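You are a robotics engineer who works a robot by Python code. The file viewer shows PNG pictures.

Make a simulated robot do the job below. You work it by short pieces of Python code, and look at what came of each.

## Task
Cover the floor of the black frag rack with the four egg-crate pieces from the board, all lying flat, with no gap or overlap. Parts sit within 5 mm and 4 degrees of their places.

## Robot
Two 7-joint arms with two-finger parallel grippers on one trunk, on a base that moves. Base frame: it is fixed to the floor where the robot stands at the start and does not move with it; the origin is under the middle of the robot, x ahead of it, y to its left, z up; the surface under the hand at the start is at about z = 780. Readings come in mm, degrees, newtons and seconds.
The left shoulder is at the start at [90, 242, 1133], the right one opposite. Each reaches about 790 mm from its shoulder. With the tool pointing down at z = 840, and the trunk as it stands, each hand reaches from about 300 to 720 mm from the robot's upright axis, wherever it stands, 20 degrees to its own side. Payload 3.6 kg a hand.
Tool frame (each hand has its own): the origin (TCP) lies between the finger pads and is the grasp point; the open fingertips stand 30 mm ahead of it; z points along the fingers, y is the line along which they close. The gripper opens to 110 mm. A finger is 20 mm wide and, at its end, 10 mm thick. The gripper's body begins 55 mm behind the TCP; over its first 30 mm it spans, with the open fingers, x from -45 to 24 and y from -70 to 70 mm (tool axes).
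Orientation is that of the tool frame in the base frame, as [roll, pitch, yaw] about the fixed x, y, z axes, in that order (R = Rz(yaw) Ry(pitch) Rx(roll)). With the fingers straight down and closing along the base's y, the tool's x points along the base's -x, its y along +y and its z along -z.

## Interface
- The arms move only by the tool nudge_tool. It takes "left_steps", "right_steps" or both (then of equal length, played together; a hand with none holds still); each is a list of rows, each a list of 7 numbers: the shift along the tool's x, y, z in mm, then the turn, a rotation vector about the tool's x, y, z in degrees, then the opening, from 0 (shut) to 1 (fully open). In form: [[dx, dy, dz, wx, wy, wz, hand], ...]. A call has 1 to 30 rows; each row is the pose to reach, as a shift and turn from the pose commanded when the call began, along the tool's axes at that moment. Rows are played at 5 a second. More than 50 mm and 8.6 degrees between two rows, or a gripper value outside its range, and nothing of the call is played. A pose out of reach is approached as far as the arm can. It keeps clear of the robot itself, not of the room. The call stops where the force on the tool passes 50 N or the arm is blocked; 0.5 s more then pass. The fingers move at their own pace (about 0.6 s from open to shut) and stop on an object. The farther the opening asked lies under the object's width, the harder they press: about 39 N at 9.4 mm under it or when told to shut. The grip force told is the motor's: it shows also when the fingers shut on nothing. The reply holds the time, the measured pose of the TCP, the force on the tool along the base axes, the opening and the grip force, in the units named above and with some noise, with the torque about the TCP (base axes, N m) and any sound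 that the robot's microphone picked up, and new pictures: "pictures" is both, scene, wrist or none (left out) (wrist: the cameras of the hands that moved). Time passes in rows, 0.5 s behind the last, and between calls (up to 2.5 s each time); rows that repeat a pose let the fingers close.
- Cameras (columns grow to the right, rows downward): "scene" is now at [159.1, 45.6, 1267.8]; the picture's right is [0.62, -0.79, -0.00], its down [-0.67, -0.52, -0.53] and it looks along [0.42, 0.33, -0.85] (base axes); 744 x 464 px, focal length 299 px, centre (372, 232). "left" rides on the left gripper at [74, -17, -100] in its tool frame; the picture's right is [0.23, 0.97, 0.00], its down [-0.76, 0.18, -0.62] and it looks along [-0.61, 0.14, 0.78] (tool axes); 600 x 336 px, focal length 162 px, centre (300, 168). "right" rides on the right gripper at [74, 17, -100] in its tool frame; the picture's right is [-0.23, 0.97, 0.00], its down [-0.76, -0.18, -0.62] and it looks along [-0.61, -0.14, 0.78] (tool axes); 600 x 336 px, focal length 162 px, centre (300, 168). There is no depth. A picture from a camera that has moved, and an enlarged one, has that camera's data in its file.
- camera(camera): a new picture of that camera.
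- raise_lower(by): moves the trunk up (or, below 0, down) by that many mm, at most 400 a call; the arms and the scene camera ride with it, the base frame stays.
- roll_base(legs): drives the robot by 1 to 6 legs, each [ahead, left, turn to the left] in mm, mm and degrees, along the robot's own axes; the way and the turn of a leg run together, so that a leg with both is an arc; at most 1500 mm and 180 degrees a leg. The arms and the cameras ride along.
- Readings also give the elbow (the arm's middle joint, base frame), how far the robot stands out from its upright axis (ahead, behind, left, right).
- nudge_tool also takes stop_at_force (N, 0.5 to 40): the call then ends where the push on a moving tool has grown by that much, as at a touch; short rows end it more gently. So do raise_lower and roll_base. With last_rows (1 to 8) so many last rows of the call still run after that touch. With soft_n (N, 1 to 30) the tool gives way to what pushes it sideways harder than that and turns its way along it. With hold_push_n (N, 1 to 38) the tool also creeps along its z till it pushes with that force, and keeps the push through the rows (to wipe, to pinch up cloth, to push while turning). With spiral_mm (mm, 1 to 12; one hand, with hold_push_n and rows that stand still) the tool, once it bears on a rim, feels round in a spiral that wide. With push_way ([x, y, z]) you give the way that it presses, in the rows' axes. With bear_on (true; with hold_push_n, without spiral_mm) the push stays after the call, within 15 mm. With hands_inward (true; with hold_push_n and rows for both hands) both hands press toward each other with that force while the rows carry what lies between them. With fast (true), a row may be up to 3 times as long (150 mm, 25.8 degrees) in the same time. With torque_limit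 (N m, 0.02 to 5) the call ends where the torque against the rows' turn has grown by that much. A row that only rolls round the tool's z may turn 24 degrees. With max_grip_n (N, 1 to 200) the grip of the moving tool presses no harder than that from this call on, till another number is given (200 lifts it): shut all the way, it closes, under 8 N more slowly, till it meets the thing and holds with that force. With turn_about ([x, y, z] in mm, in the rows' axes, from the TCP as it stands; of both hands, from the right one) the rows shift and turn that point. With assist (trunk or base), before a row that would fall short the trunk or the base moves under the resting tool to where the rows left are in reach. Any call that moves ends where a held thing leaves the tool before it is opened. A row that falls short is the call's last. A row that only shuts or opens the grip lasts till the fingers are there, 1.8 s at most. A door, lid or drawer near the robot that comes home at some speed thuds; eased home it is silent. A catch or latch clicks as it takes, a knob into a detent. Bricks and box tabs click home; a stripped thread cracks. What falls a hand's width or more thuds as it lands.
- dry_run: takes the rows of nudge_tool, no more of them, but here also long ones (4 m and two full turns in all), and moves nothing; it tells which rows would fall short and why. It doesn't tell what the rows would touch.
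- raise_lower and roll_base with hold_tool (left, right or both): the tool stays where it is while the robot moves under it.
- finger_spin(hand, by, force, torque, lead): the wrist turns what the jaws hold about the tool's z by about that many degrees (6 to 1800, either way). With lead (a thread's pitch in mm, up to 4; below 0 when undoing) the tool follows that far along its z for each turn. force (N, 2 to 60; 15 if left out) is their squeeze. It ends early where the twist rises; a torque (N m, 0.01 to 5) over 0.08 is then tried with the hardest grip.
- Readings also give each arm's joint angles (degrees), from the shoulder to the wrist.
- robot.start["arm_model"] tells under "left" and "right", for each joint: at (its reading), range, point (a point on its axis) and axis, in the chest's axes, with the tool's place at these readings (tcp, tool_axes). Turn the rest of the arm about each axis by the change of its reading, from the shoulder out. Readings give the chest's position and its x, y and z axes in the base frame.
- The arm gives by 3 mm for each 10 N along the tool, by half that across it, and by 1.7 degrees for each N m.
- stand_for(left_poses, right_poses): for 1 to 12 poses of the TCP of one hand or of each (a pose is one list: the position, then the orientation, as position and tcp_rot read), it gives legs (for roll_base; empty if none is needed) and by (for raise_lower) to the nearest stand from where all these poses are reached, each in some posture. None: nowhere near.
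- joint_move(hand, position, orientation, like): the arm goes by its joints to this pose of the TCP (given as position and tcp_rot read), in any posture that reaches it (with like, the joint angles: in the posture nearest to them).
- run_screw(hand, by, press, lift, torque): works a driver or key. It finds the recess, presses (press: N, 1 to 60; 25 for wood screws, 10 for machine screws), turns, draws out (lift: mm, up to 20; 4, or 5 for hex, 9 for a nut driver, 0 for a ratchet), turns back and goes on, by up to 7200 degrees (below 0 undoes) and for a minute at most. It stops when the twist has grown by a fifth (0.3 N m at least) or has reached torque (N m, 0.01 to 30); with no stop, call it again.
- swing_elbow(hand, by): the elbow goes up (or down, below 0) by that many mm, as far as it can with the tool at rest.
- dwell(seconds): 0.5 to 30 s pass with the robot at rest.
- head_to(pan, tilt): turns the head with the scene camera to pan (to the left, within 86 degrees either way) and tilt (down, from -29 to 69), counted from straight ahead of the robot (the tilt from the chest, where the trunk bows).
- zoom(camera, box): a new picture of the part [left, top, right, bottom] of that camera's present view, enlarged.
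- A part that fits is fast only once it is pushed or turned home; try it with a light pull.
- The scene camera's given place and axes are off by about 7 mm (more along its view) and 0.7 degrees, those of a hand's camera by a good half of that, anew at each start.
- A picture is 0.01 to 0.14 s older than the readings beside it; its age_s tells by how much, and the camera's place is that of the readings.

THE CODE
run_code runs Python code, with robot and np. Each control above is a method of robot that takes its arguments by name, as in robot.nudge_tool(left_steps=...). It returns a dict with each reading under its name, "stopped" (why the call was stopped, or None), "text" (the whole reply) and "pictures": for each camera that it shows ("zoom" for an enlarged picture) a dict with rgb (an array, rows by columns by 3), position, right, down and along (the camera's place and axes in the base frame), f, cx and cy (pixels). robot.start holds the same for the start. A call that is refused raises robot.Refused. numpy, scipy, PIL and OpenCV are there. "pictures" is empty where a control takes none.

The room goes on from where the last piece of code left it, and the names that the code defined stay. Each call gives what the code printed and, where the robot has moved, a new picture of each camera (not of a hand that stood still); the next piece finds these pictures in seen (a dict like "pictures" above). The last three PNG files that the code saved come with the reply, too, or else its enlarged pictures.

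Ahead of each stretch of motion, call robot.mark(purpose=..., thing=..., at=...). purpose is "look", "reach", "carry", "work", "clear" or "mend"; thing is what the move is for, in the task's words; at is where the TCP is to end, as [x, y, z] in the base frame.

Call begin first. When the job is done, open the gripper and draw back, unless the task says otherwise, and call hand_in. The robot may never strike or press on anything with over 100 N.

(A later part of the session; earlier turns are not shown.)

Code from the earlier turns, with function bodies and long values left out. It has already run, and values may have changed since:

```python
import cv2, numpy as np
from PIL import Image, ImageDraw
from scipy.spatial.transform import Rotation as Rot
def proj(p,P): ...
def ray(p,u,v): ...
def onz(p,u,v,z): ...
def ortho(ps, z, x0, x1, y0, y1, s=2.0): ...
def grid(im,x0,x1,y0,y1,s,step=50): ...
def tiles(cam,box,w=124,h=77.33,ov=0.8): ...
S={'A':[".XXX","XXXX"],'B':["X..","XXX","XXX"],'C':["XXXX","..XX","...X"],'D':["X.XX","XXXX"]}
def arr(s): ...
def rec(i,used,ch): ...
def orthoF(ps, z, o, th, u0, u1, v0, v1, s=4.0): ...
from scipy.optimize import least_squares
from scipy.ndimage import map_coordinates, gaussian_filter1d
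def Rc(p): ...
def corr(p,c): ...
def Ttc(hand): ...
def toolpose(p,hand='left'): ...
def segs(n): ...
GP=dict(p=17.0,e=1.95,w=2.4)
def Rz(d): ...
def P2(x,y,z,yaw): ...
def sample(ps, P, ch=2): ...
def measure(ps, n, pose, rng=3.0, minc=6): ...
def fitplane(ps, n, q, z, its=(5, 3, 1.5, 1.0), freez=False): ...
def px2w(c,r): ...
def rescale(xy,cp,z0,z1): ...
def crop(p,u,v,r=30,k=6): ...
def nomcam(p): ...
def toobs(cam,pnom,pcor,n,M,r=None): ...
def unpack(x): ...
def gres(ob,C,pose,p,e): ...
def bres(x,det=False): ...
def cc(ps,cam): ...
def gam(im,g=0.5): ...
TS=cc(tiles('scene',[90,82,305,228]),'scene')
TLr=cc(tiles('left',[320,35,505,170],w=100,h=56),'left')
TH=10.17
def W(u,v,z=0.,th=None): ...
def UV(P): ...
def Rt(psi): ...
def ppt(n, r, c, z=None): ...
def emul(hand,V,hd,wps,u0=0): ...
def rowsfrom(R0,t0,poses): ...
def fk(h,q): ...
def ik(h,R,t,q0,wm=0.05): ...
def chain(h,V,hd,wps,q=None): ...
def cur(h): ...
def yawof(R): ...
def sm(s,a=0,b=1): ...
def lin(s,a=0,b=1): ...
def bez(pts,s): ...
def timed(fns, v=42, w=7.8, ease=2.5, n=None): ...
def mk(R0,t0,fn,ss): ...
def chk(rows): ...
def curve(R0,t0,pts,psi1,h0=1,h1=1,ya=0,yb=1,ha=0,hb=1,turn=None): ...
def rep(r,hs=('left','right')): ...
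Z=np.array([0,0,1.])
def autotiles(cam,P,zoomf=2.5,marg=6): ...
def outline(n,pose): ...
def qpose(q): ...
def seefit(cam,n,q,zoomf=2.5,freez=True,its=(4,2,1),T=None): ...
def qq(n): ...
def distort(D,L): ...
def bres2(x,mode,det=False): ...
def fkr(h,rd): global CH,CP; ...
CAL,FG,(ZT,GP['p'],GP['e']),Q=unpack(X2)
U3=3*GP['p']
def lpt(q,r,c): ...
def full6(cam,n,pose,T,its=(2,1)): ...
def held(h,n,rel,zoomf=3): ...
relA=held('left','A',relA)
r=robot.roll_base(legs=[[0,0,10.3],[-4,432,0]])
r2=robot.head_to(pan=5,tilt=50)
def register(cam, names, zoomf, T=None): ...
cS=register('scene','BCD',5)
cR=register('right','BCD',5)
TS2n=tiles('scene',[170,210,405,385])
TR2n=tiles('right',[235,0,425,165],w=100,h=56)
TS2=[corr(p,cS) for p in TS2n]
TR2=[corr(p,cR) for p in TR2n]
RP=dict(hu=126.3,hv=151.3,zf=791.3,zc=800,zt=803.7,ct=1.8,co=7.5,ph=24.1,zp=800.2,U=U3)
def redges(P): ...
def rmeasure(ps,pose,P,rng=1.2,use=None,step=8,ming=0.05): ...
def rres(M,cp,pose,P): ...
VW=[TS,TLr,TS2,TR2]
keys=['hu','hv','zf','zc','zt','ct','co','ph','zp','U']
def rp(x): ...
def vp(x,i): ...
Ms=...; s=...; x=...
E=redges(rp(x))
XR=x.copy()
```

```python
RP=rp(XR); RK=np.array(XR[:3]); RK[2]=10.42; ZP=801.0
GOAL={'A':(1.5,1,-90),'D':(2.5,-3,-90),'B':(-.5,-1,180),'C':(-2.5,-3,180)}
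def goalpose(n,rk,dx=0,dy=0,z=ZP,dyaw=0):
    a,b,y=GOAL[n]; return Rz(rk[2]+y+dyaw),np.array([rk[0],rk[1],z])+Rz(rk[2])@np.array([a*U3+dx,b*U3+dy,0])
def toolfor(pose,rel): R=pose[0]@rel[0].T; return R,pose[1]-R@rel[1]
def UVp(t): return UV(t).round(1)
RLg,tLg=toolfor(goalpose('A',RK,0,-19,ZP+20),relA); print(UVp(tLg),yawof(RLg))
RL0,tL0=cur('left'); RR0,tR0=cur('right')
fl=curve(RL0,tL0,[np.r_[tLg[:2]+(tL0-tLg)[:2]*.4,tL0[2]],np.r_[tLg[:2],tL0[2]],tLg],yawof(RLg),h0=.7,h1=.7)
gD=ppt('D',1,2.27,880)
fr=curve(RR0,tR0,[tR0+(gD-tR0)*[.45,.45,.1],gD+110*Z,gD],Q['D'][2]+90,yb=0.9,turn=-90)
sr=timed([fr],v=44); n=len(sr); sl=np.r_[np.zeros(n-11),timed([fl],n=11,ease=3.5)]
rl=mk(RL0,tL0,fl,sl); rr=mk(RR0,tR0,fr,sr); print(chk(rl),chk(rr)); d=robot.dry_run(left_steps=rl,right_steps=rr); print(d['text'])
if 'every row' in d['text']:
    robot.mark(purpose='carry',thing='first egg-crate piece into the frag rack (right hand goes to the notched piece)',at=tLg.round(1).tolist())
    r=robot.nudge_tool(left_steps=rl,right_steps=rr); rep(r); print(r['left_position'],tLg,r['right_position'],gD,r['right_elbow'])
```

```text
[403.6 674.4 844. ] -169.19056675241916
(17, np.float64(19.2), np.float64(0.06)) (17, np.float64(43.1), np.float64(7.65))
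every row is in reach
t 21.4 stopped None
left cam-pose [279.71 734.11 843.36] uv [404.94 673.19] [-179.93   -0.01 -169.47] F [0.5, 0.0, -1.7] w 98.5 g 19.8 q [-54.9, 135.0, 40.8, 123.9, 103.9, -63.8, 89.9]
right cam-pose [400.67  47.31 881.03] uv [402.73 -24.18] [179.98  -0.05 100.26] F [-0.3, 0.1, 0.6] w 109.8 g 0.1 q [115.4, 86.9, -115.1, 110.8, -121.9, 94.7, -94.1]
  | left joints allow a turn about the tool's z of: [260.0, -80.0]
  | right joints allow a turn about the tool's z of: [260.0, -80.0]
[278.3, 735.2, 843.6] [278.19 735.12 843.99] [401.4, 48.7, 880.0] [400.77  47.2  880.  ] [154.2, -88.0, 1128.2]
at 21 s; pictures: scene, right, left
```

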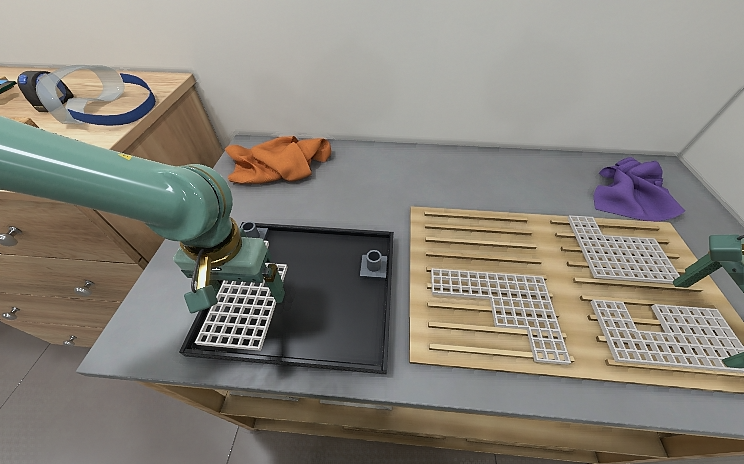

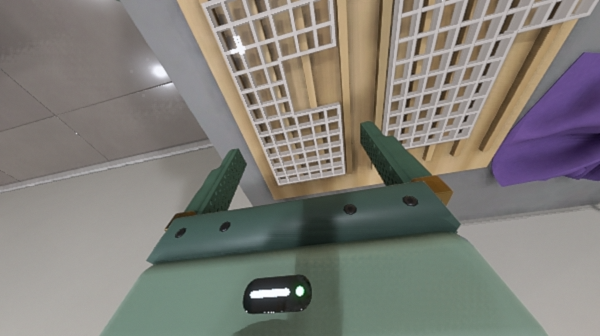

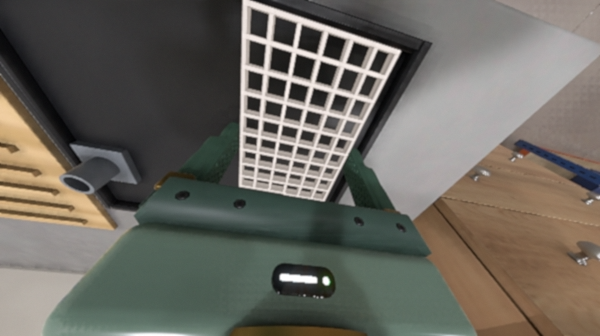

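```python
def fitrack(Tc,rk,dz=0,free_z=False,use=None,rngs=(2.5,1.2,0.8),show=False):
    x=np.r_[rk[:3],dz]; cp=Tc[0]['position']
    for rng in rngs:
        M=rmeasure(Tc,P2(x[0],x[1],x[3],x[2]),RP,rng,use)
        def res(y): return np.r_[rres(M,cp,P2(y[0],y[1],y[3],y[2]),RP),(y[3]-dz)*(0.1 if free_z else 100)]
        s=least_squares(res,x,loss='cauchy',f_scale=0.25); x=s.x
    rr=s.fun[:-1]; print(' rack',UV([x[0],x[1],0])[:2],round(x[2],2),'dz',round(x[3],2),'n',len(M),'med',np.median(abs(rr)).round(2))
    if show:
        for ei,e in enumerate(redges(RP)):
            k=M[:,0]==ei
            if k.sum()>1: print('   ',e[:3],k.sum(),np.median(rr[k]).round(2),np.median(abs(rr[k]-np.median(rr[k]))).round(2))
    return x
def inrack(n,pose,rk,dz=0):
    # offset of the piece's middle from its place, in the rack's axes, and its turn
    G=goalpose(n,rk,z=ZP+dz); a=np.argwhere(arr(S[n])).mean(0)+.5; c=np.r_[-a*U3,0]
    d=((pose[0]@c+pose[1])-(G[0]@c+G[1]))@Rz(rk[2]); e=Rot.from_matrix(Rz(rk[2]).T@pose[0]@G[0].T@Rz(rk[2])).as_rotvec(degrees=True)
    print(' ',n,'off',d.round(2),'rot',e.round(2)); return d,e
def overlay(Tc,rk,z,box,s=4,dz=0,pieces=(),g=0.55):
    u0,u1,v0,v1=box; im=gam(orthoF(Tc,z+dz,rk[:2],rk[2],u0,u1,v0,v1,s),g); I=Image.fromarray(im); d=ImageDraw.Draw(I)
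    cp=(Tc[0]['position']-np.r_[rk[:2],dz])@Rz(rk[2])
    def px(P): P=np.asarray(P,float); q=cp+(P-cp)*(z-cp[2])/(P[2]-cp[2]); return ((v1-q[1])*s,(u1-q[0])*s)
    col={'floor':(0,255,255),'cham':(255,0,0),'tin':(255,255,0),'tout':(0,255,0)}
    for nm,ax,sg,c,zz,a,b in redges(RP):
        for l in np.arange(a,b,10.):
            f=lambda l:[c,l,zz] if ax==0 else [l,c,zz]
            d.line([px(f(l)),px(f(l+2))],fill=col.get(nm,(255,0,255)))
    return I
relA=held('left','A',relA); RL0,tL0=cur('left'); pA=(RL0@relA[0],RL0@relA[1]+tL0)
cS=register('scene','BC',5); Tn=tiles('scene',[170,210,405,385]); Tc=[corr(p,cS) for p in Tn]
rkS=fitrack(Tc,RK)
sv=CAL['scene']; CAL['scene']=cS
q,ob,_=seefit('scene','A',np.r_[pA[1],yawof(pA[0])],T=Tn); CAL['scene']=sv
inrack('A',P2(*q),rkS)
TLn=tiles('left',[0,0,460,215],w=200,h=112); TLc=cc(TLn,'left')
rkL=fitrack(TLc,RK,free_z=True,show=True); inrack('A',pA,rkL,rkL[3])
overlay(TLc,rkL,801,(-145,145,-170,170),3.5,rkL[3]).save('o1.png')
overlay(Tc,rkS,801,(-145,145,-170,170),3.5).save('o2.png')
```

```text
full6 A n 122 med 0.026 inl 1.0
 in tool [-111.55  -51.     22.8 ] [-0.   -0.03 89.6 ]
scene extra [-0.49 -0.33 -0.07 -0.04  0.06  0.01] med 0.03 295
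 rack [440.43 593.36] 10.44 dz 0.0 n 421 med 0.17
scene A [399.09 705.92 819.59 -79.85] n 101 / 144 med 0.026 inl 0.95 w 2.69
  A off [  2.21 -18.95  18.59] rot [ 0.    0.   -0.29]
 rack [440.36 592.93] 10.45 dz -0.56 n 210 med 0.16
    ('floor', 0, 1) 5 0.18 0.08
    ('cham', 0, 1) 4 -0.37 0.17
    ('tin', 0, 1) 5 0.14 0.25
    ('tout', 0, 1) 4 -0.44 0.02
    ('cham', 0, -1) 6 0.76 0.03
    ('tin', 0, -1) 12 -0.07 0.03
    ('tout', 0, -1) 9 0.01 0.01
    ('floor', 1, 1) 23 -0.1 0.07
    ('cham', 1, 1) 21 -0.03 0.14
    ('tin', 1, 1) 21 0.05 0.02
    ('tout', 1, 1) 22 0.01 0.03
    ('floor', 1, -1) 14 0.4 0.1
    ('cham', 1, -1) 16 0.2 0.07
    ('tin', 1, -1) 13 -0.13 0.02
    ('tout', 1, -1) 15 -0.3 0.17
    ('plate1', 0, 1) 4 0.3 0.03
    ('plate1', 0, -1) 6 -0.24 0.03
    ('plate1', 1, 1) 6 0.34 0.03
    ('plate1', 1, -1) 4 -0.24 0.1
  A off [  1.64 -19.99  20.1 ] rot [-0.1   0.02 -0.31]
at 21 s; pictures: o1.png, o2.png
```

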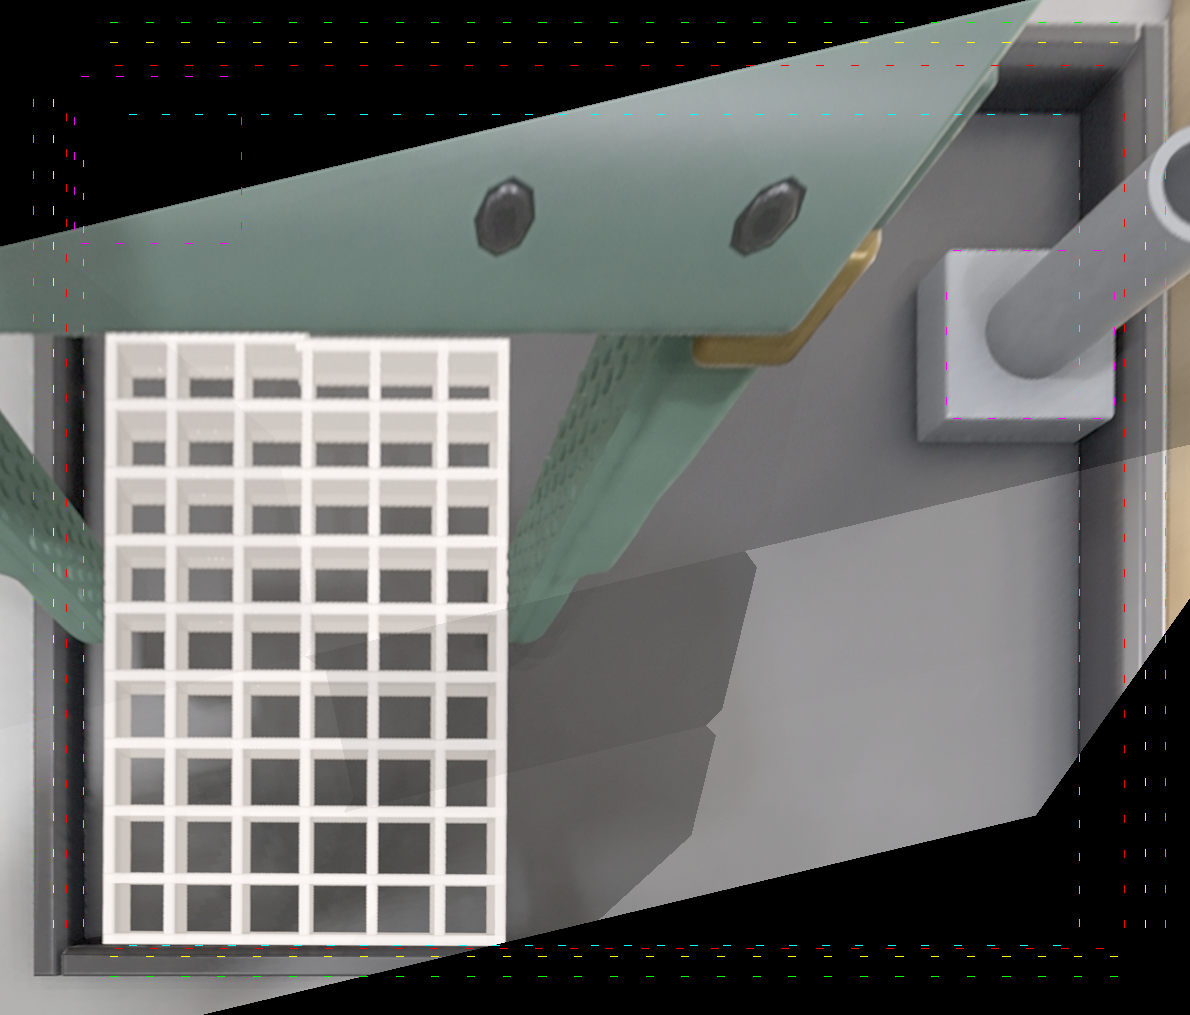

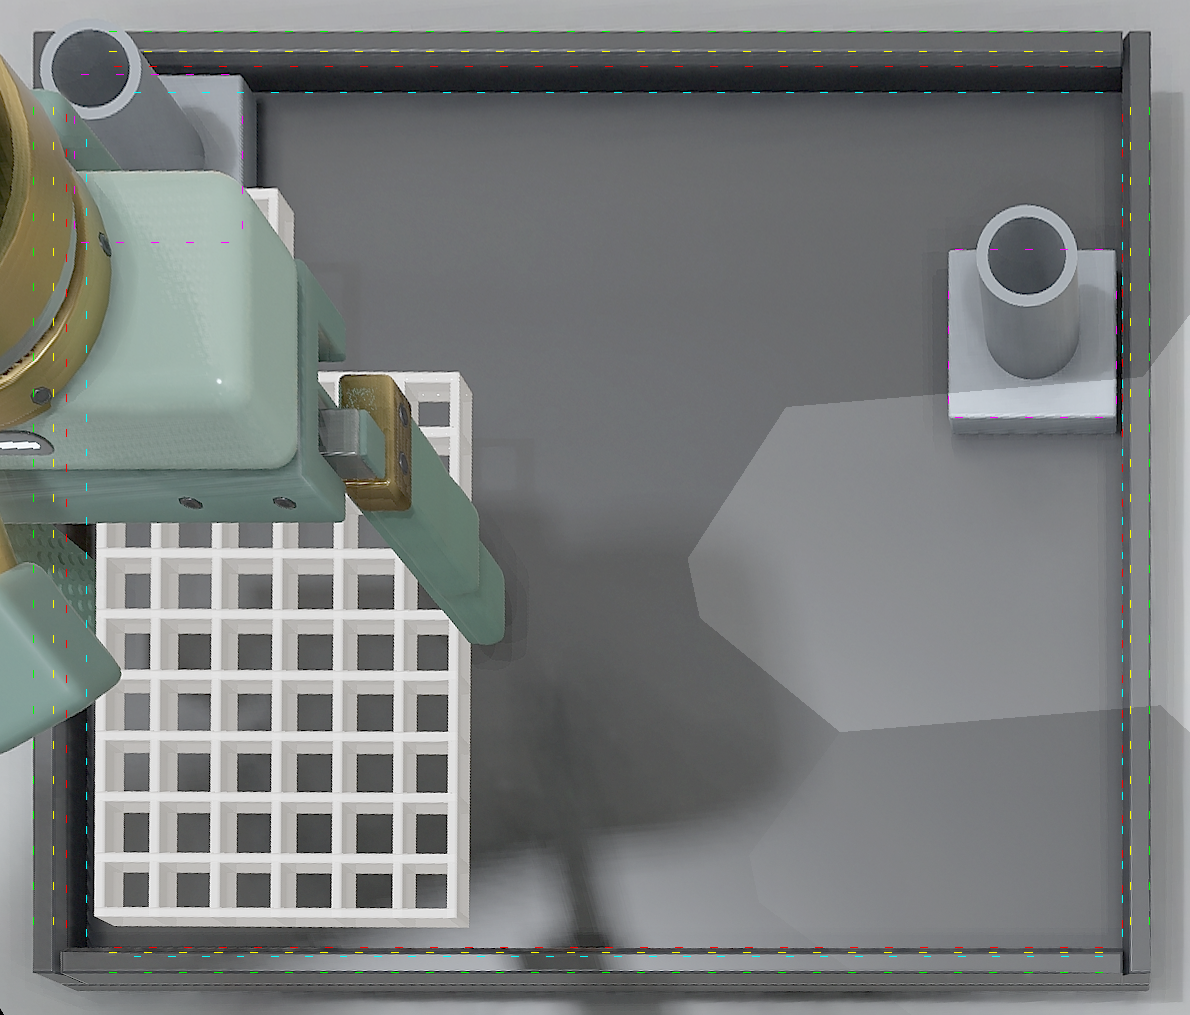

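```python
def relmove(h,Rg,tg,hand,v=8,ease=1.5,first=0.45,n=None):
    R0,t0=cur(h); w=Rot.from_matrix(R0.T@Rg).as_rotvec(); d=tg-t0
    def fn(s):
        k=sm(s,0,first); return R0@Rot.from_rotvec(w*k).as_matrix(),t0+np.r_[d[:2]*k,d[2]*s],hand
    return mk(R0,t0,fn,timed([fn],v=v,ease=ease,n=n))
Rg,tg=toolfor(goalpose('A',rkL,-0.2,-19.2,ZP+rkL[3]-0.5),relA)
rows=relmove('left',Rg,tg,0.7,v=5); print(np.array(rows))
robot.mark(purpose='carry',thing='first egg-crate piece onto the rack floor',at=tg.round(1).tolist())
r=robot.nudge_tool(left_steps=rows,stop_at_force=5); rep(r,['left']); print(r['left_position'],tg)
def look(h,n,rel,box=[0,0,460,215],show=False,fn='o1.png',use=None):
    rel=held(h,n,rel); R0,t0=cur(h); p=(R0@rel[0],R0@rel[1]+t0)
    Tc=cc(tiles(h,box,w=200,h=112),h); rk=fitrack(Tc,RK,free_z=True,show=show,use=use); inrack(n,p,rk,rk[3])
    overlay(Tc,rk,801,(-145,145,-170,170),3.5,rk[3]).save(fn); return rel,rk
relA,rkL=look('left','A',relA)
```

```text
[[ 0.12  0.05  1.48 -0.01 -0.   -0.02  0.7 ]
 [ 1.24  0.52  5.78 -0.07 -0.01 -0.21  0.7 ]
 [ 1.82  0.76 10.18 -0.1  -0.02 -0.31  0.7 ]
 [ 1.82  0.77 14.64 -0.1  -0.02 -0.31  0.7 ]
 [ 1.82  0.77 19.11 -0.1  -0.02 -0.31  0.7 ]
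 [ 1.82  0.77 20.6  -0.1  -0.02 -0.31  0.7 ]]
t 22.9 stopped None
left cam-pose [277.45 735.39 823.23] uv [402.94 674.84] [-179.95    0.03 -169.04] F [2.0, -0.2, -0.7] w 98.5 g 19.3 q [-57.8, 135.6, 40.0, 123.0, 99.8, -61.6, 91.3]
  | left joints allow a turn about the tool's z of: [260.0, -80.0]
[276.7, 735.3, 823.3] [277.78 734.51 822.76]
 full6 A n 122 med 0.027 inl 1.0
 in tool [-111.55  -51.     22.82] [-0.01 -0.03 89.6 ]
 rack [440.93 593.59] 10.54 dz -1.03 n 157 med 0.14
  A off [ -0.79 -18.92   0.44] rot [-0.07 -0.02  0.03]
at 23 s; pictures: scene, left, o1.png
```

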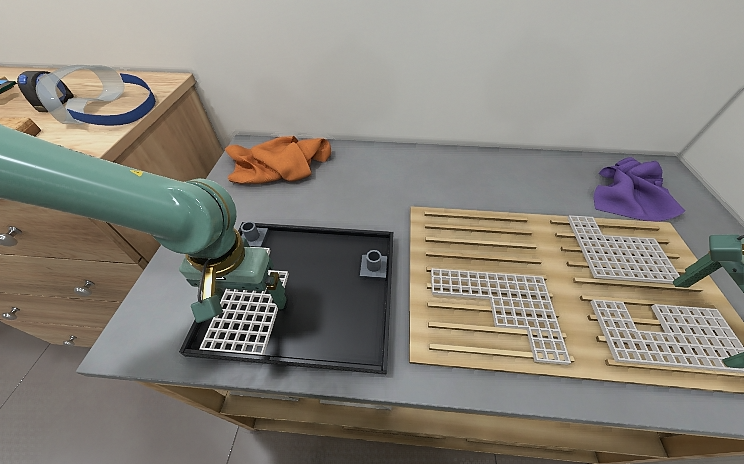

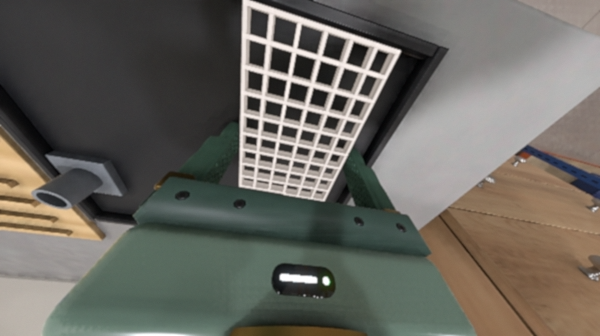

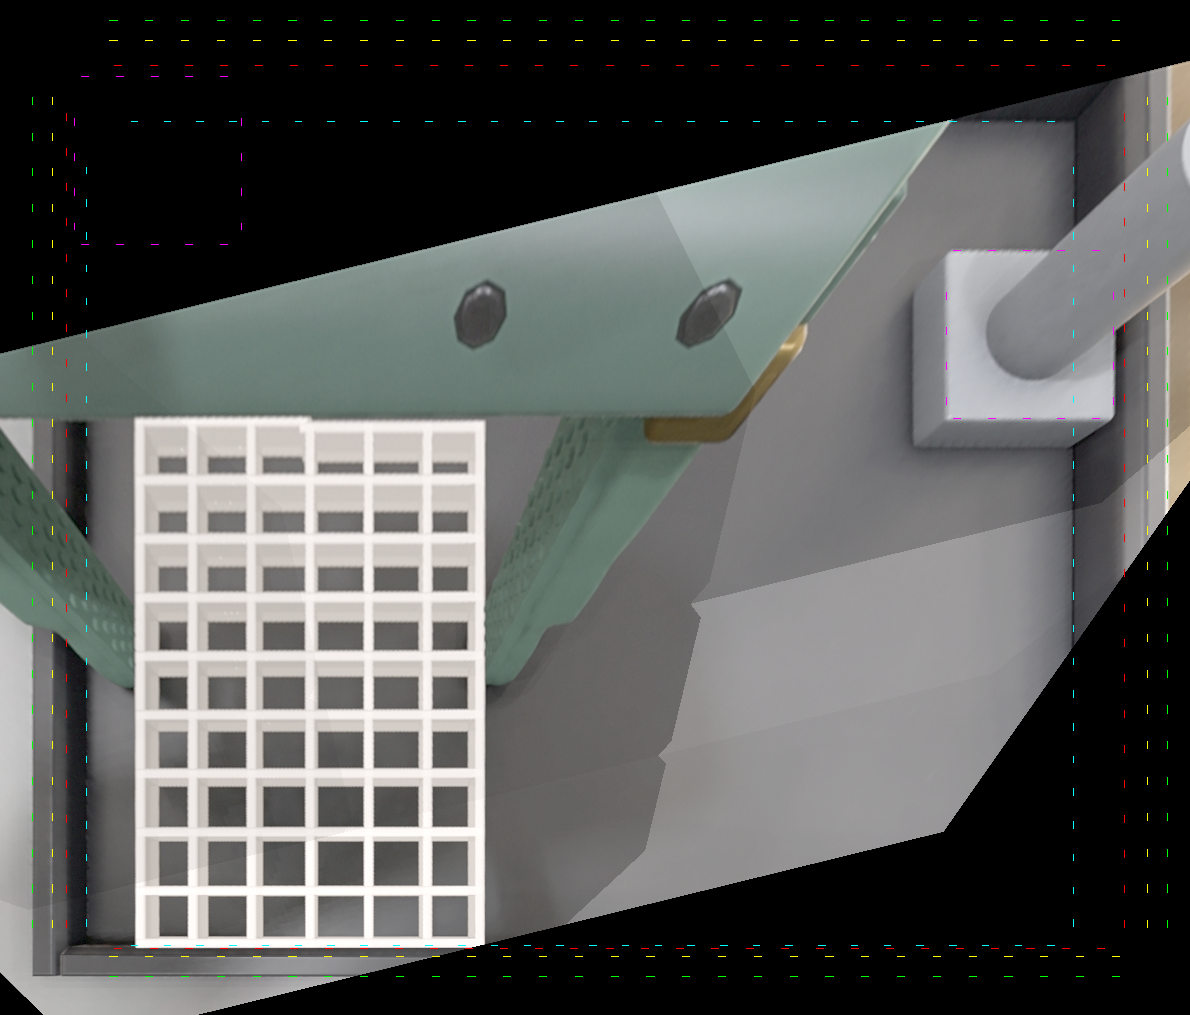

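```python
def pushrows(sg,dist,tilt=7.5,lift=1.3,dx=0,hand=1.0):
    # push along the tool's y*sg with the finger at -sg; the other finger rises
    piv=np.array([0,-sg*55,30.]); out=[]
    def pose(k,m,h):
        R=Rot.from_rotvec([-sg*tilt*k,0,0],degrees=True).as_matrix()
        return R,piv-R@piv+np.array([dx*k,sg*m,-lift*k]),h
    seq=[(0,0,hand),(0.15,0.2,hand),(0.5,1.2,hand),(0.85,2.8,hand),(1,5,hand)]
    m=5
    for f in (.2,.42,.64,.82,.93,.98,1): seq.append((1,5+(dist-5)*f,hand))
    return rowsfrom(np.eye(3),np.zeros(3),[pose(*s) for s in seq])
rows=pushrows(1,25.2); print(np.array(rows)); print(robot.dry_run(left_steps=rows)['text'])
R0,t0=cur('left')
robot.mark(purpose='work',thing='slide the first egg-crate piece to the left rim of the frag rack',at=(t0+R0@np.array(rows[-1][:3])).round(1).tolist())
r=robot.nudge_tool(left_steps=rows,stop_at_force=4); rep(r,['left'])
def lying(h,n,box=[0,0,460,215],fn='o1.png',dx=0,dy=0,show=False,use=None,its=(4,2,1)):
    Tn=tiles(h,box,w=200,h=112); Tc=cc(Tn,h); rk=fitrack(Tc,RK,free_z=True,show=show,use=use); out={}
    for k in n:
        G=goalpose(k,rk,dx,dy,ZP+rk[3]); q,ob,_=seefit(h,k,np.r_[G[1],yawof(G[0])],T=Tn,its=its); inrack(k,P2(*q),rk,rk[3]); out[k]=q
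    overlay(Tc,rk,801,(-145,145,-170,170),3.5,rk[3]).save(fn); return rk,out
rkL,o=lying('left','A')
```

```text
[[ 0.    0.    0.    0.    0.    0.    1.  ]
 [ 0.   -0.4  -1.27 -1.12  0.    0.    1.  ]
 [ 0.   -0.88 -4.18 -3.75  0.    0.    1.  ]
 [ 0.   -0.87 -7.03 -6.38  0.    0.    1.  ]
 [ 0.    0.61 -8.22 -7.5   0.    0.    1.  ]
 [ 0.    4.65 -8.22 -7.5   0.    0.    1.  ]
 [ 0.    9.1  -8.22 -7.5   0.    0.    1.  ]
 [ 0.   13.54 -8.22 -7.5   0.    0.    1.  ]
 [ 0.   17.18 -8.22 -7.5   0.    0.    1.  ]
 [ 0.   19.4  -8.22 -7.5   0.    0.    1.  ]
 [ 0.   20.41 -8.22 -7.5   0.    0.    1.  ]
 [ 0.   20.81 -8.22 -7.5   0.    0.    1.  ]]
every row is in reach
t 25.7 stopped None
left cam-pose [273.11 755.2  831.45] uv [402.16 695.12] [ 172.39   -0.01 -169.21] F [-0.4, -0.2, -0.1] w 110.2 g 0.0 q [-56.0, 138.7, 37.5, 122.8, 101.0, -67.7, 95.6]
  | left joints allow a turn about the tool's z of: [270.0, -80.0]
 rack [439.93 593.4 ] 10.31 dz -0.22 n 106 med 0.17
left A [392.78 725.63 800.08 -79.4 ] n 127 / 144 med 0.043 inl 0.99 w 2.82
  A off [-0.58  0.57 -0.7 ] rot [0.   0.   0.29]
at 26 s; pictures: scene, left, o1.png
```

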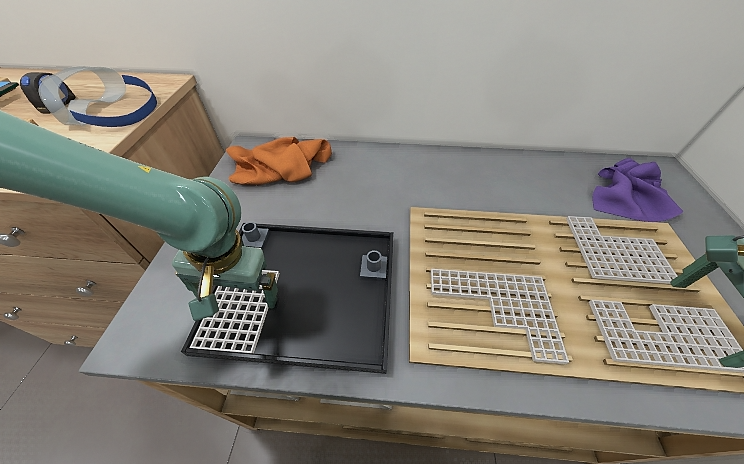

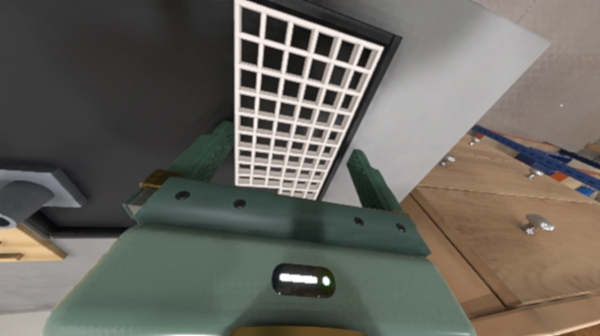

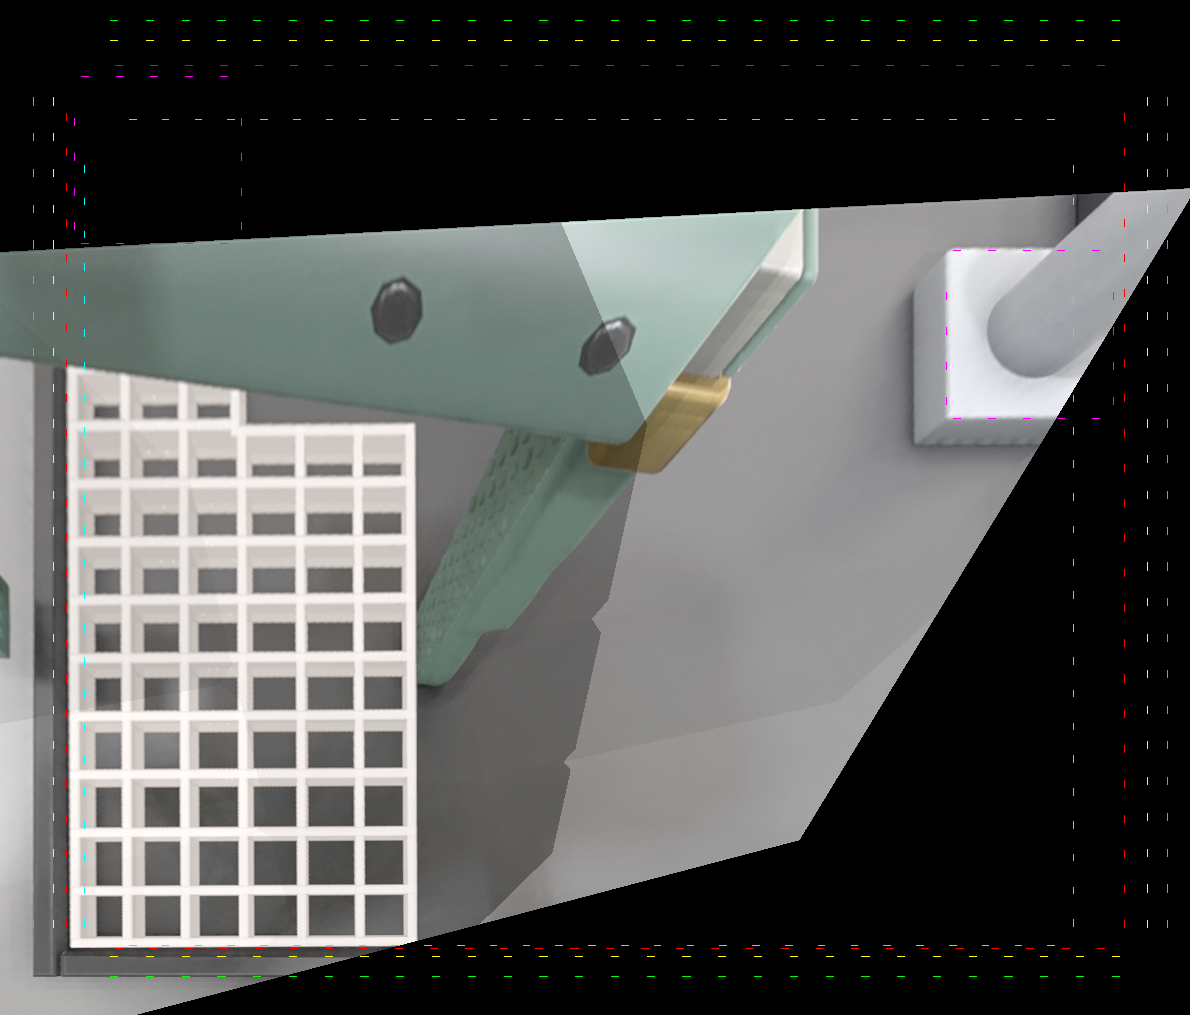

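```python
R0,t0=cur('left'); park=W(350,850,990); yv=W(0,1,0,th=RK[2])
f0=curve(R0,t0,[t0+90*Z-6*yv,np.r_[(t0[:2]+park[:2])/2,park[2]],park],TH+180)
def fn(s):
    R,t,h=f0(s); return R,t,1.0
ss=timed([fn],v=35,ease=3)
rows=rowsfrom(R0,t0,[(R0,t0+0.8*yv,1),(R0,t0+0.8*yv,1),(R0,t0-1.5*yv+1*Z,1)]+[(fn(s)[0],fn(s)[1]-1.5*yv*(1-s),1) for s in ss]); print(chk(rows),robot.dry_run(left_steps=rows)['text'])
robot.mark(purpose='clear',thing='first egg-crate piece',at=park.round(1).tolist())
r=robot.nudge_tool(left_steps=rows); rep(r,['left'])
def scenecheck(names,reg='BC',fn='o1.png',guess={}):
    global cS
    if reg: cS=register('scene',reg,5)
    Tn=tiles('scene',[170,210,405,385]); Tc=[corr(p,cS) for p in Tn]; rk=fitrack(Tc,RK,free_z=not reg); sv=CAL['scene']; CAL['scene']=cS; out={}
    try:
        for k in names:
            G=goalpose(k,rk,*guess.get(k,(0,0,ZP+rk[3]))); q,ob,_=seefit('scene',k,np.r_[G[1],yawof(G[0])],T=Tn); inrack(k,P2(*q),rk,rk[3]); out[k]=q
    finally: CAL['scene']=sv
    overlay(Tc,rk,801,(-145,145,-170,170),3.5,rk[3],g=0.7).save(fn); return rk,out
rkS,o=scenecheck('A')
qD,ob,T=seefit('right','D',qq('D'),3); R0,t0=cur('right'); print((lpt(qD,1,2.27)-t0)@R0,qD[3]+90-yawof(R0))
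pD=full6('right','D',P2(*qD),T); print(Rot.from_matrix(pD[0]).as_euler('xyz',degrees=True),pD[1])
qB,ob,T=seefit('right','B',qq('B'),3); print(qq('B'),qq('D'))
Image.fromarray(robot.camera(camera='right')['pictures']['right']['rgb']).save('o2.png')
```

```text
(14, np.float64(31.8), np.float64(2.28)) every row is in reach
t 28.9 stopped None
left cam-pose [192.73 898.06 989.44] uv [348.28 849.92] [-179.93    0.2  -169.57] F [0.1, 0.1, 0.2] w 110.2 g 0.0 q [-2.9, 85.8, 26.8, 127.3, 140.1, -128.0, 82.0]
  | left joints allow a turn about the tool's z of: [280.0, -90.0]
scene extra [-0.39 -0.18 -0.14 -0.03  0.06  0.02] med 0.027 295
 rack [440.42 593.39] 10.45 dz 0.0 n 471 med 0.15
scene A [393.02 726.49 799.11 -79.56] n 144 / 144 med 0.014 inl 1.0 w 2.7
  A off [-0.28  1.78 -1.89] rot [ 0.    0.   -0.01]
right D [429.63 167.28 806.39  10.15] n 134 / 147 med 0.043 inl 1.0 w 2.62
[-0.92 -1.45 75.12] -0.10794072709101954
 full6 D n 134 med 0.022 inl 1.0
[-0.12  0.04 10.16] [429.6  167.27 806.  ]
right B [630.7  177.85 805.84  10.23] n 104 / 144 med 0.031 inl 1.0 w 2.71
[631.15 178.61 805.62  10.15] [430.08 168.12 805.62  10.15]
at 29 s; pictures: scene, left, o1.png, o2.png
```

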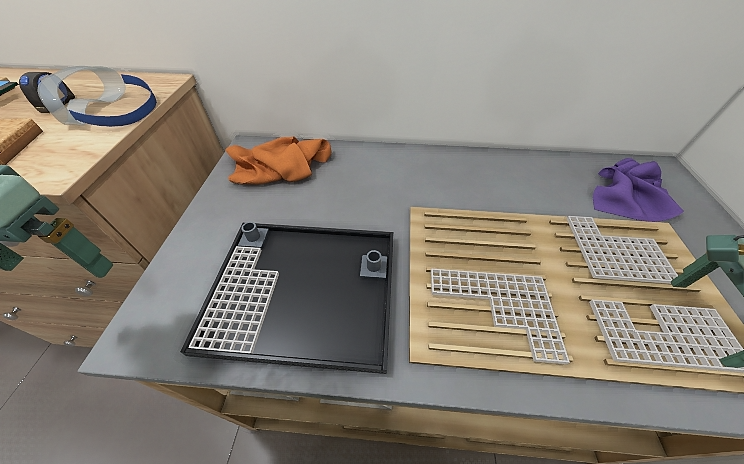

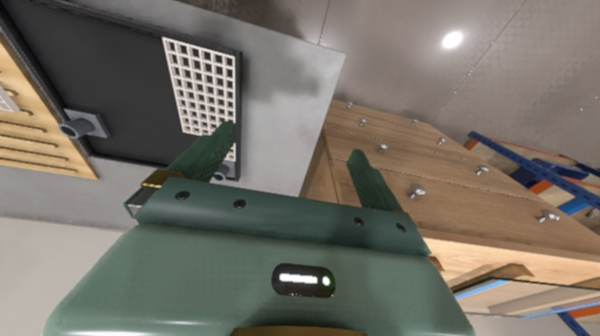

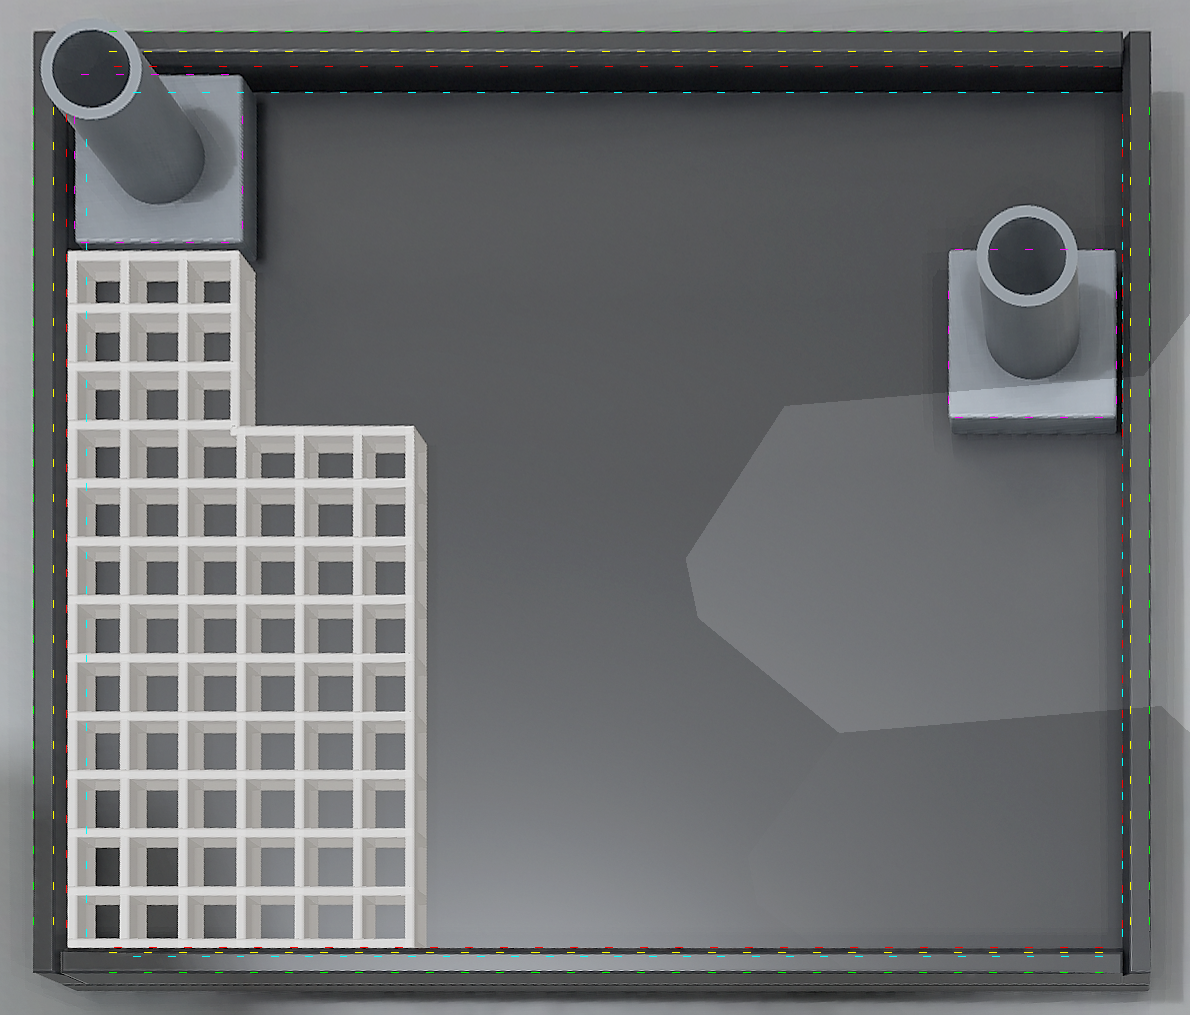

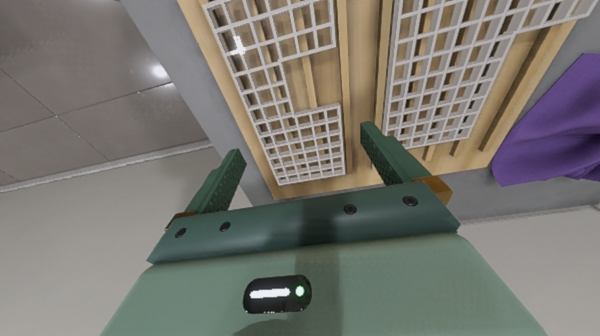

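```python
k=U3/RP['U']; czz=1272.4
RP={a:(czz-(czz-b)*k if a[0]=='z' else b*k) for a,b in RP.items()}; ZP=RP['zp']; print({a:round(b,2) for a,b in RP.items()})
rkS,o=scenecheck('A'); RK=np.array(rkS[:3]); PL={'A':inrack('A',P2(*o['A']),rkS)}
R0,t0=cur('right'); g=lpt(qD,1,2.27)+Z*(30-6.5-0.3)
fn=curve(R0,t0,[np.r_[g[:2],t0[2]-15],np.r_[g[:2],g[2]+15],g],qD[3]+90,yb=0.5)
rows=mk(R0,t0,fn,timed([fn],v=14,ease=2)); rows+=[rows[-1][:6]+[1],rows[-1][:6]+[0.7]]; print(chk(rows))
robot.mark(purpose='reach',thing='notched egg-crate piece',at=g.round(1).tolist())
r=robot.nudge_tool(right_steps=rows,max_grip_n=20); rep(r,['right'])
R1,t1=cur('right'); relD=(R1.T@Rz(qD[3]),(qD[:3]-t1)@R1)
qD2,ob,T=seefit('right','D',qD,3); relD=held('right','D',(R1.T@Rz(qD2[3]),(qD2[:3]-t1)@R1)); print((lpt(qD2,1,2.27)-t1)@R1)
a=robot.zoom(camera='right',box=[200,130,300,186])['pictures']['zoom']; b=robot.zoom(camera='right',box=[310,100,410,156])['pictures']['zoom']
Image.fromarray(np.hstack([a['rgb'],b['rgb']])).save('o1.png')
```

```text
{'hu': np.float64(126.23), 'hv': np.float64(151.25), 'zf': np.float64(790.76), 'zc': np.float64(800.01), 'zt': np.float64(802.62), 'ct': np.float64(2.08), 'co': np.float64(7.67), 'ph': np.float64(24.09), 'zp': np.float64(799.22), 'U': np.float64(50.16)}
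scene extra [-0.39 -0.18 -0.14 -0.03  0.06  0.02] med 0.027 295
 rack [441.14 593.79] 10.44 dz 0.0 n 466 med 0.17
scene A [393.02 726.49 799.11 -79.56] n 144 / 144 med 0.014 inl 1.0 w 2.7
  A off [-1.03  1.38 -0.11] rot [0. 0. 0.]
  A off [-1.03  1.38 -0.11] rot [0. 0. 0.]
(8, np.float64(13.0), np.float64(0.06))
t 31.8 stopped None
right cam-pose [398.44  45.27 829.47] uv [400.17 -25.79] [-179.85   -0.06  100.3 ] F [-0.1, 0.5, 1.1] w 98.8 g 19.3 q [107.7, 84.4, -117.8, 107.8, -119.8, 82.1, -88.7]
  | left_mean force: [0.01, 0.06, -0.06]
  | right_mean force: [-0.07, -0.15, 0.77]
  | right joints allow a turn about the tool's z of: [260.0, -80.0]
right D [427.55 167.53 806.8   10.14] n 107 / 147 med 0.025 inl 1.0 w 2.6
 full6 D n 107 med 0.01 inl 1.0
 in tool [115.07  50.47  23.04] [ -0.21  -0.15 -90.12]
[ 1.34  0.09 22.67]
at 32 s; pictures: scene, right, o1.png
```

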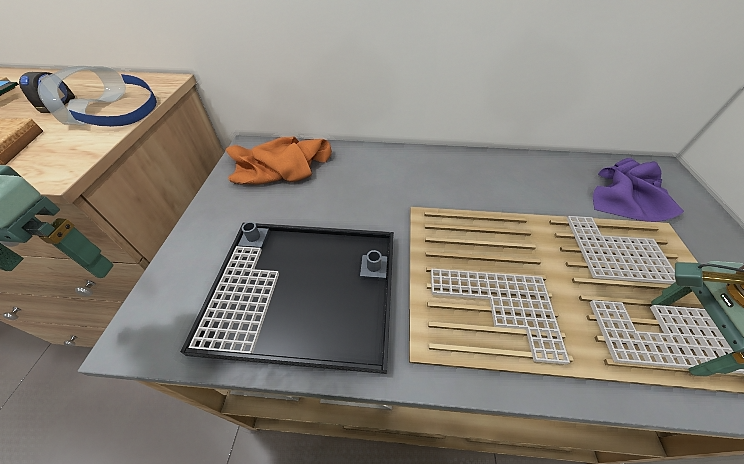

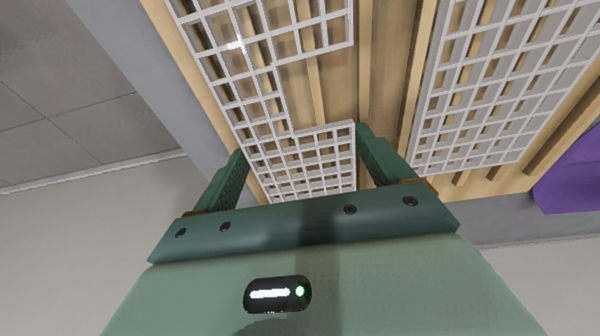

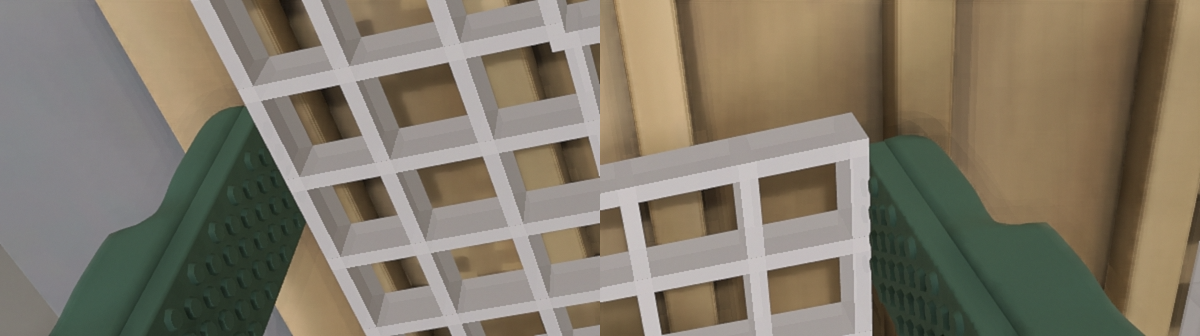

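```python
# thickness of the piece from its corner in the last enlargement
bc=corr(b,CAL['right']); Ptop=onz(bc,268.5,138.5,qD2[2]); d=ray(bc,252,113.5); s_=np.linalg.lstsq(np.c_[d,Z],Ptop-bc['position'],rcond=None)[0]; print('thickness',s_[1])
def arch(R0,t0,t1,psi1,ztop,turn,h0,h1=None,xa=0.06,xb=0.88,za=0.3,zb=0.68,ya=0.1,yb=0.86):
    p0=yawof(R0); dpsi=(psi1-p0+180)%360-180; dpsi+=360*round((turn-dpsi)/360); E=Rot.from_matrix(Rt(p0).T@R0).as_rotvec(); h1=h0 if h1 is None else h1
    def fn(s):
        k=0.6*lin(s,ya,yb)+0.4*sm(s,ya,yb); kx=sm(s,xa,xb)
        up=1-(1-lin(s,0,za))**2; dn=lin(s,zb,1)**2
        z=t0[2]+(ztop-t0[2])*up+(t1[2]-ztop)*dn
        return Rt(p0+dpsi*k)@Rot.from_rotvec(E*(1-sm(s,0.15,0.6))).as_matrix(),np.r_[t0[:2]+(t1[:2]-t0[:2])*kx,z],h0+(h1-h0)*lin(s,0.2,0.7)
    return fn
def pipeclear(fn,n=None,rel=None):
    pipes=[np.r_[RK[:2],0]+Rz(RK[2])@np.array([a*U3,b*U3,0]) for a,b in ((2,2.5),(1,-2.5))]; best=1e9
    for s in np.linspace(0,1,120):
        R,t,h=fn(s); P=np.array([t+R@np.array([a,sg*(55*h+b),30]) for a in (-10,10) for sg in (-1,1) for b in (0,10)])
        if n: P=np.vstack([P,outline(n,(R@rel[0],R@rel[1]+t))-9*Z])
        for c in pipes:
            dd=np.hypot(np.maximum(np.linalg.norm(P[:,:2]-c[:2],axis=1)-13.5,0),np.maximum(P[:,2]-832,0)); best=min(best,dd.min())
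    return round(best,1)
R0,t0=cur('right'); Rg,tg=toolfor(goalpose('D',RK,0,19,ZP+20),relD)
fn=arch(R0,t0,tg,yawof(Rg),895,-90,0.7,xb=0.84,yb=0.8)
rows=mk(R0,t0,fn,timed([fn],v=38,ease=3)); d=robot.dry_run(right_steps=rows); print(chk(rows),pipeclear(fn,'D',relD),d['text']); print(np.array(rows)[:,:6].round(0))
```

```text
thickness 8.706757923555106
(20, np.float64(37.1), np.float64(7.5)) 11.6 every row is in reach
[[  0.  -0.  -6.  -0.   0.   0.]
 [  0.  -0. -25.  -0.   0.   0.]
 [ 17.   2. -48.  -0.   0.   4.]
 [ 52.   5. -60.  -0.   0.  11.]
 [ 89.   9. -64.  -0.   0.  17.]
 [126.  12. -65.  -0.   0.  23.]
 [163.  16. -65.  -0.   0.  29.]
 [200.  19. -65.  -0.   0.  34.]
 [236.  23. -65.  -0.   0.  40.]
 [273.  27. -65.  -0.   0.  45.]
 [310.  30. -65.  -0.   0.  51.]
 [347.  34. -65.  -0.   0.  57.]
 [384.  37. -65.  -0.   0.  62.]
 [421.  41. -65.  -0.   0.  68.]
 [458.  45. -65.  -0.   0.  74.]
 [495.  48. -65.  -0.   0.  81.]
 [529.  52. -60.  -0.   0.  88.]
 [538.  53. -37.  -0.   0.  90.]
 [538.  53. -18.  -0.   0.  90.]
 [538.  53. -12.  -0.   0.  90.]]
at 32 s; pictures: scene
```

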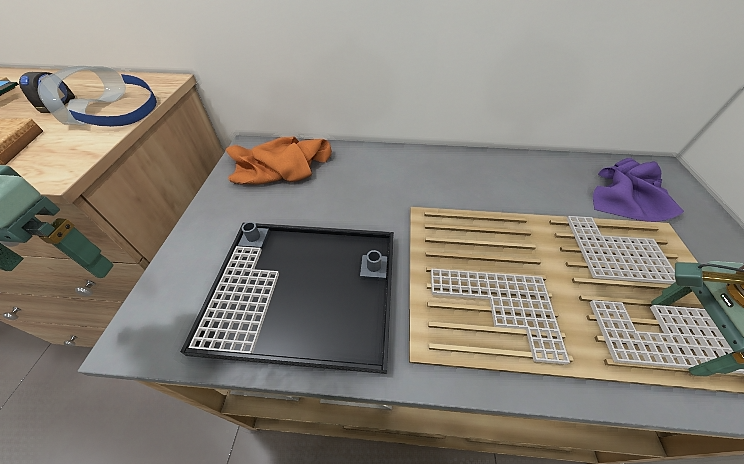

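```python
def zw(fn,k=2.0):
    def g(s): R,t,h=fn(s); return R,t*[1,1,k],h
    return g
fn=arch(R0,t0,tg,yawof(Rg),892,-90,0.7,xb=0.84,yb=0.78)
rows=mk(R0,t0,fn,timed([zw(fn)],v=40,ease=3)); d=robot.dry_run(right_steps=rows); print(chk(rows),pipeclear(fn,'D',relD),d['text'])
assert 'every row' in d['text']
robot.mark(purpose='carry',thing='notched egg-crate piece into the frag rack',at=tg.round(1).tolist())
r=robot.nudge_tool(right_steps=rows); rep(r,['right']); print(r['right_position'],tg)
relD,rkR=look('right','D',relD,box=[90,0,600,215],show=True)
rkS,o=scenecheck('AD',fn='o2.png',guess={'A':(-1,1.3,ZP),'D':(0,19,ZP+20)})
```

```text
(21, np.float64(39.7), np.float64(7.57)) 11.6 every row is in reach
t 36.3 stopped None
right cam-pose [356.73 584.43 840.77] uv [454.32 512.26] [179.61  -0.17  10.25] F [-0.6, -0.1, -0.2] w 98.8 g 19.5 q [92.9, -1.8, -98.9, 79.7, -126.3, 96.5, 53.8]
  | right joints allow a turn about the tool's z of: [140.0, -230.0]
[358.0, 586.3, 840.7] [354.06 584.22 841.96]
 full6 D n 107 med 0.012 inl 1.0
 in tool [115.13  50.45  23.11] [ -0.22  -0.12 -90.11]
 rack [439.04 592.41] 10.6 dz 1.0 n 121 med 0.21
    ('cham', 0, 1) 5 -0.27 0.04
    ('tin', 0, 1) 3 0.73 0.02
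    ('floor', 1, 1) 12 -0.19 0.18
    ('cham', 1, 1) 9 -0.13 0.1
    ('tin', 1, 1) 9 0.48 0.15
    ('tout', 1, 1) 8 0.32 0.04
    ('cham', 1, -1) 16 0.02 0.19
    ('tin', 1, -1) 18 -0.04 0.17
    ('tout', 1, -1) 17 -0.1 0.06
    ('plate1', 0, 1) 6 0.0 0.02
    ('plate1', 0, -1) 6 0.37 0.01
    ('plate1', 1, 1) 6 0.23 0.03
    ('plate1', 1, -1) 6 0.17 0.03
  D off [ 4.6  19.75 17.74] rot [-0.51  0.06 -0.47]
scene extra [-0.75 -0.17  0.08 -0.03  0.09  0.  ] med 0.019 183
 rack [441.01 593.69] 10.43 dz -0.0 n 419 med 0.18
scene A [393.14 726.51 798.8  -79.57] n 144 / 144 med 0.014 inl 1.0 w 2.69
  A off [-0.78  1.48 -0.42] rot [0. 0. 0.]
scene D [480.85 557.01 816.34 -79.73] n 90 / 147 med 0.08 inl 0.92 w 2.54
  D off [ 4.8  19.84 17.13] rot [ 0.    0.   -0.15]
at 36 s; pictures: scene, right, o1.png, o2.png
```

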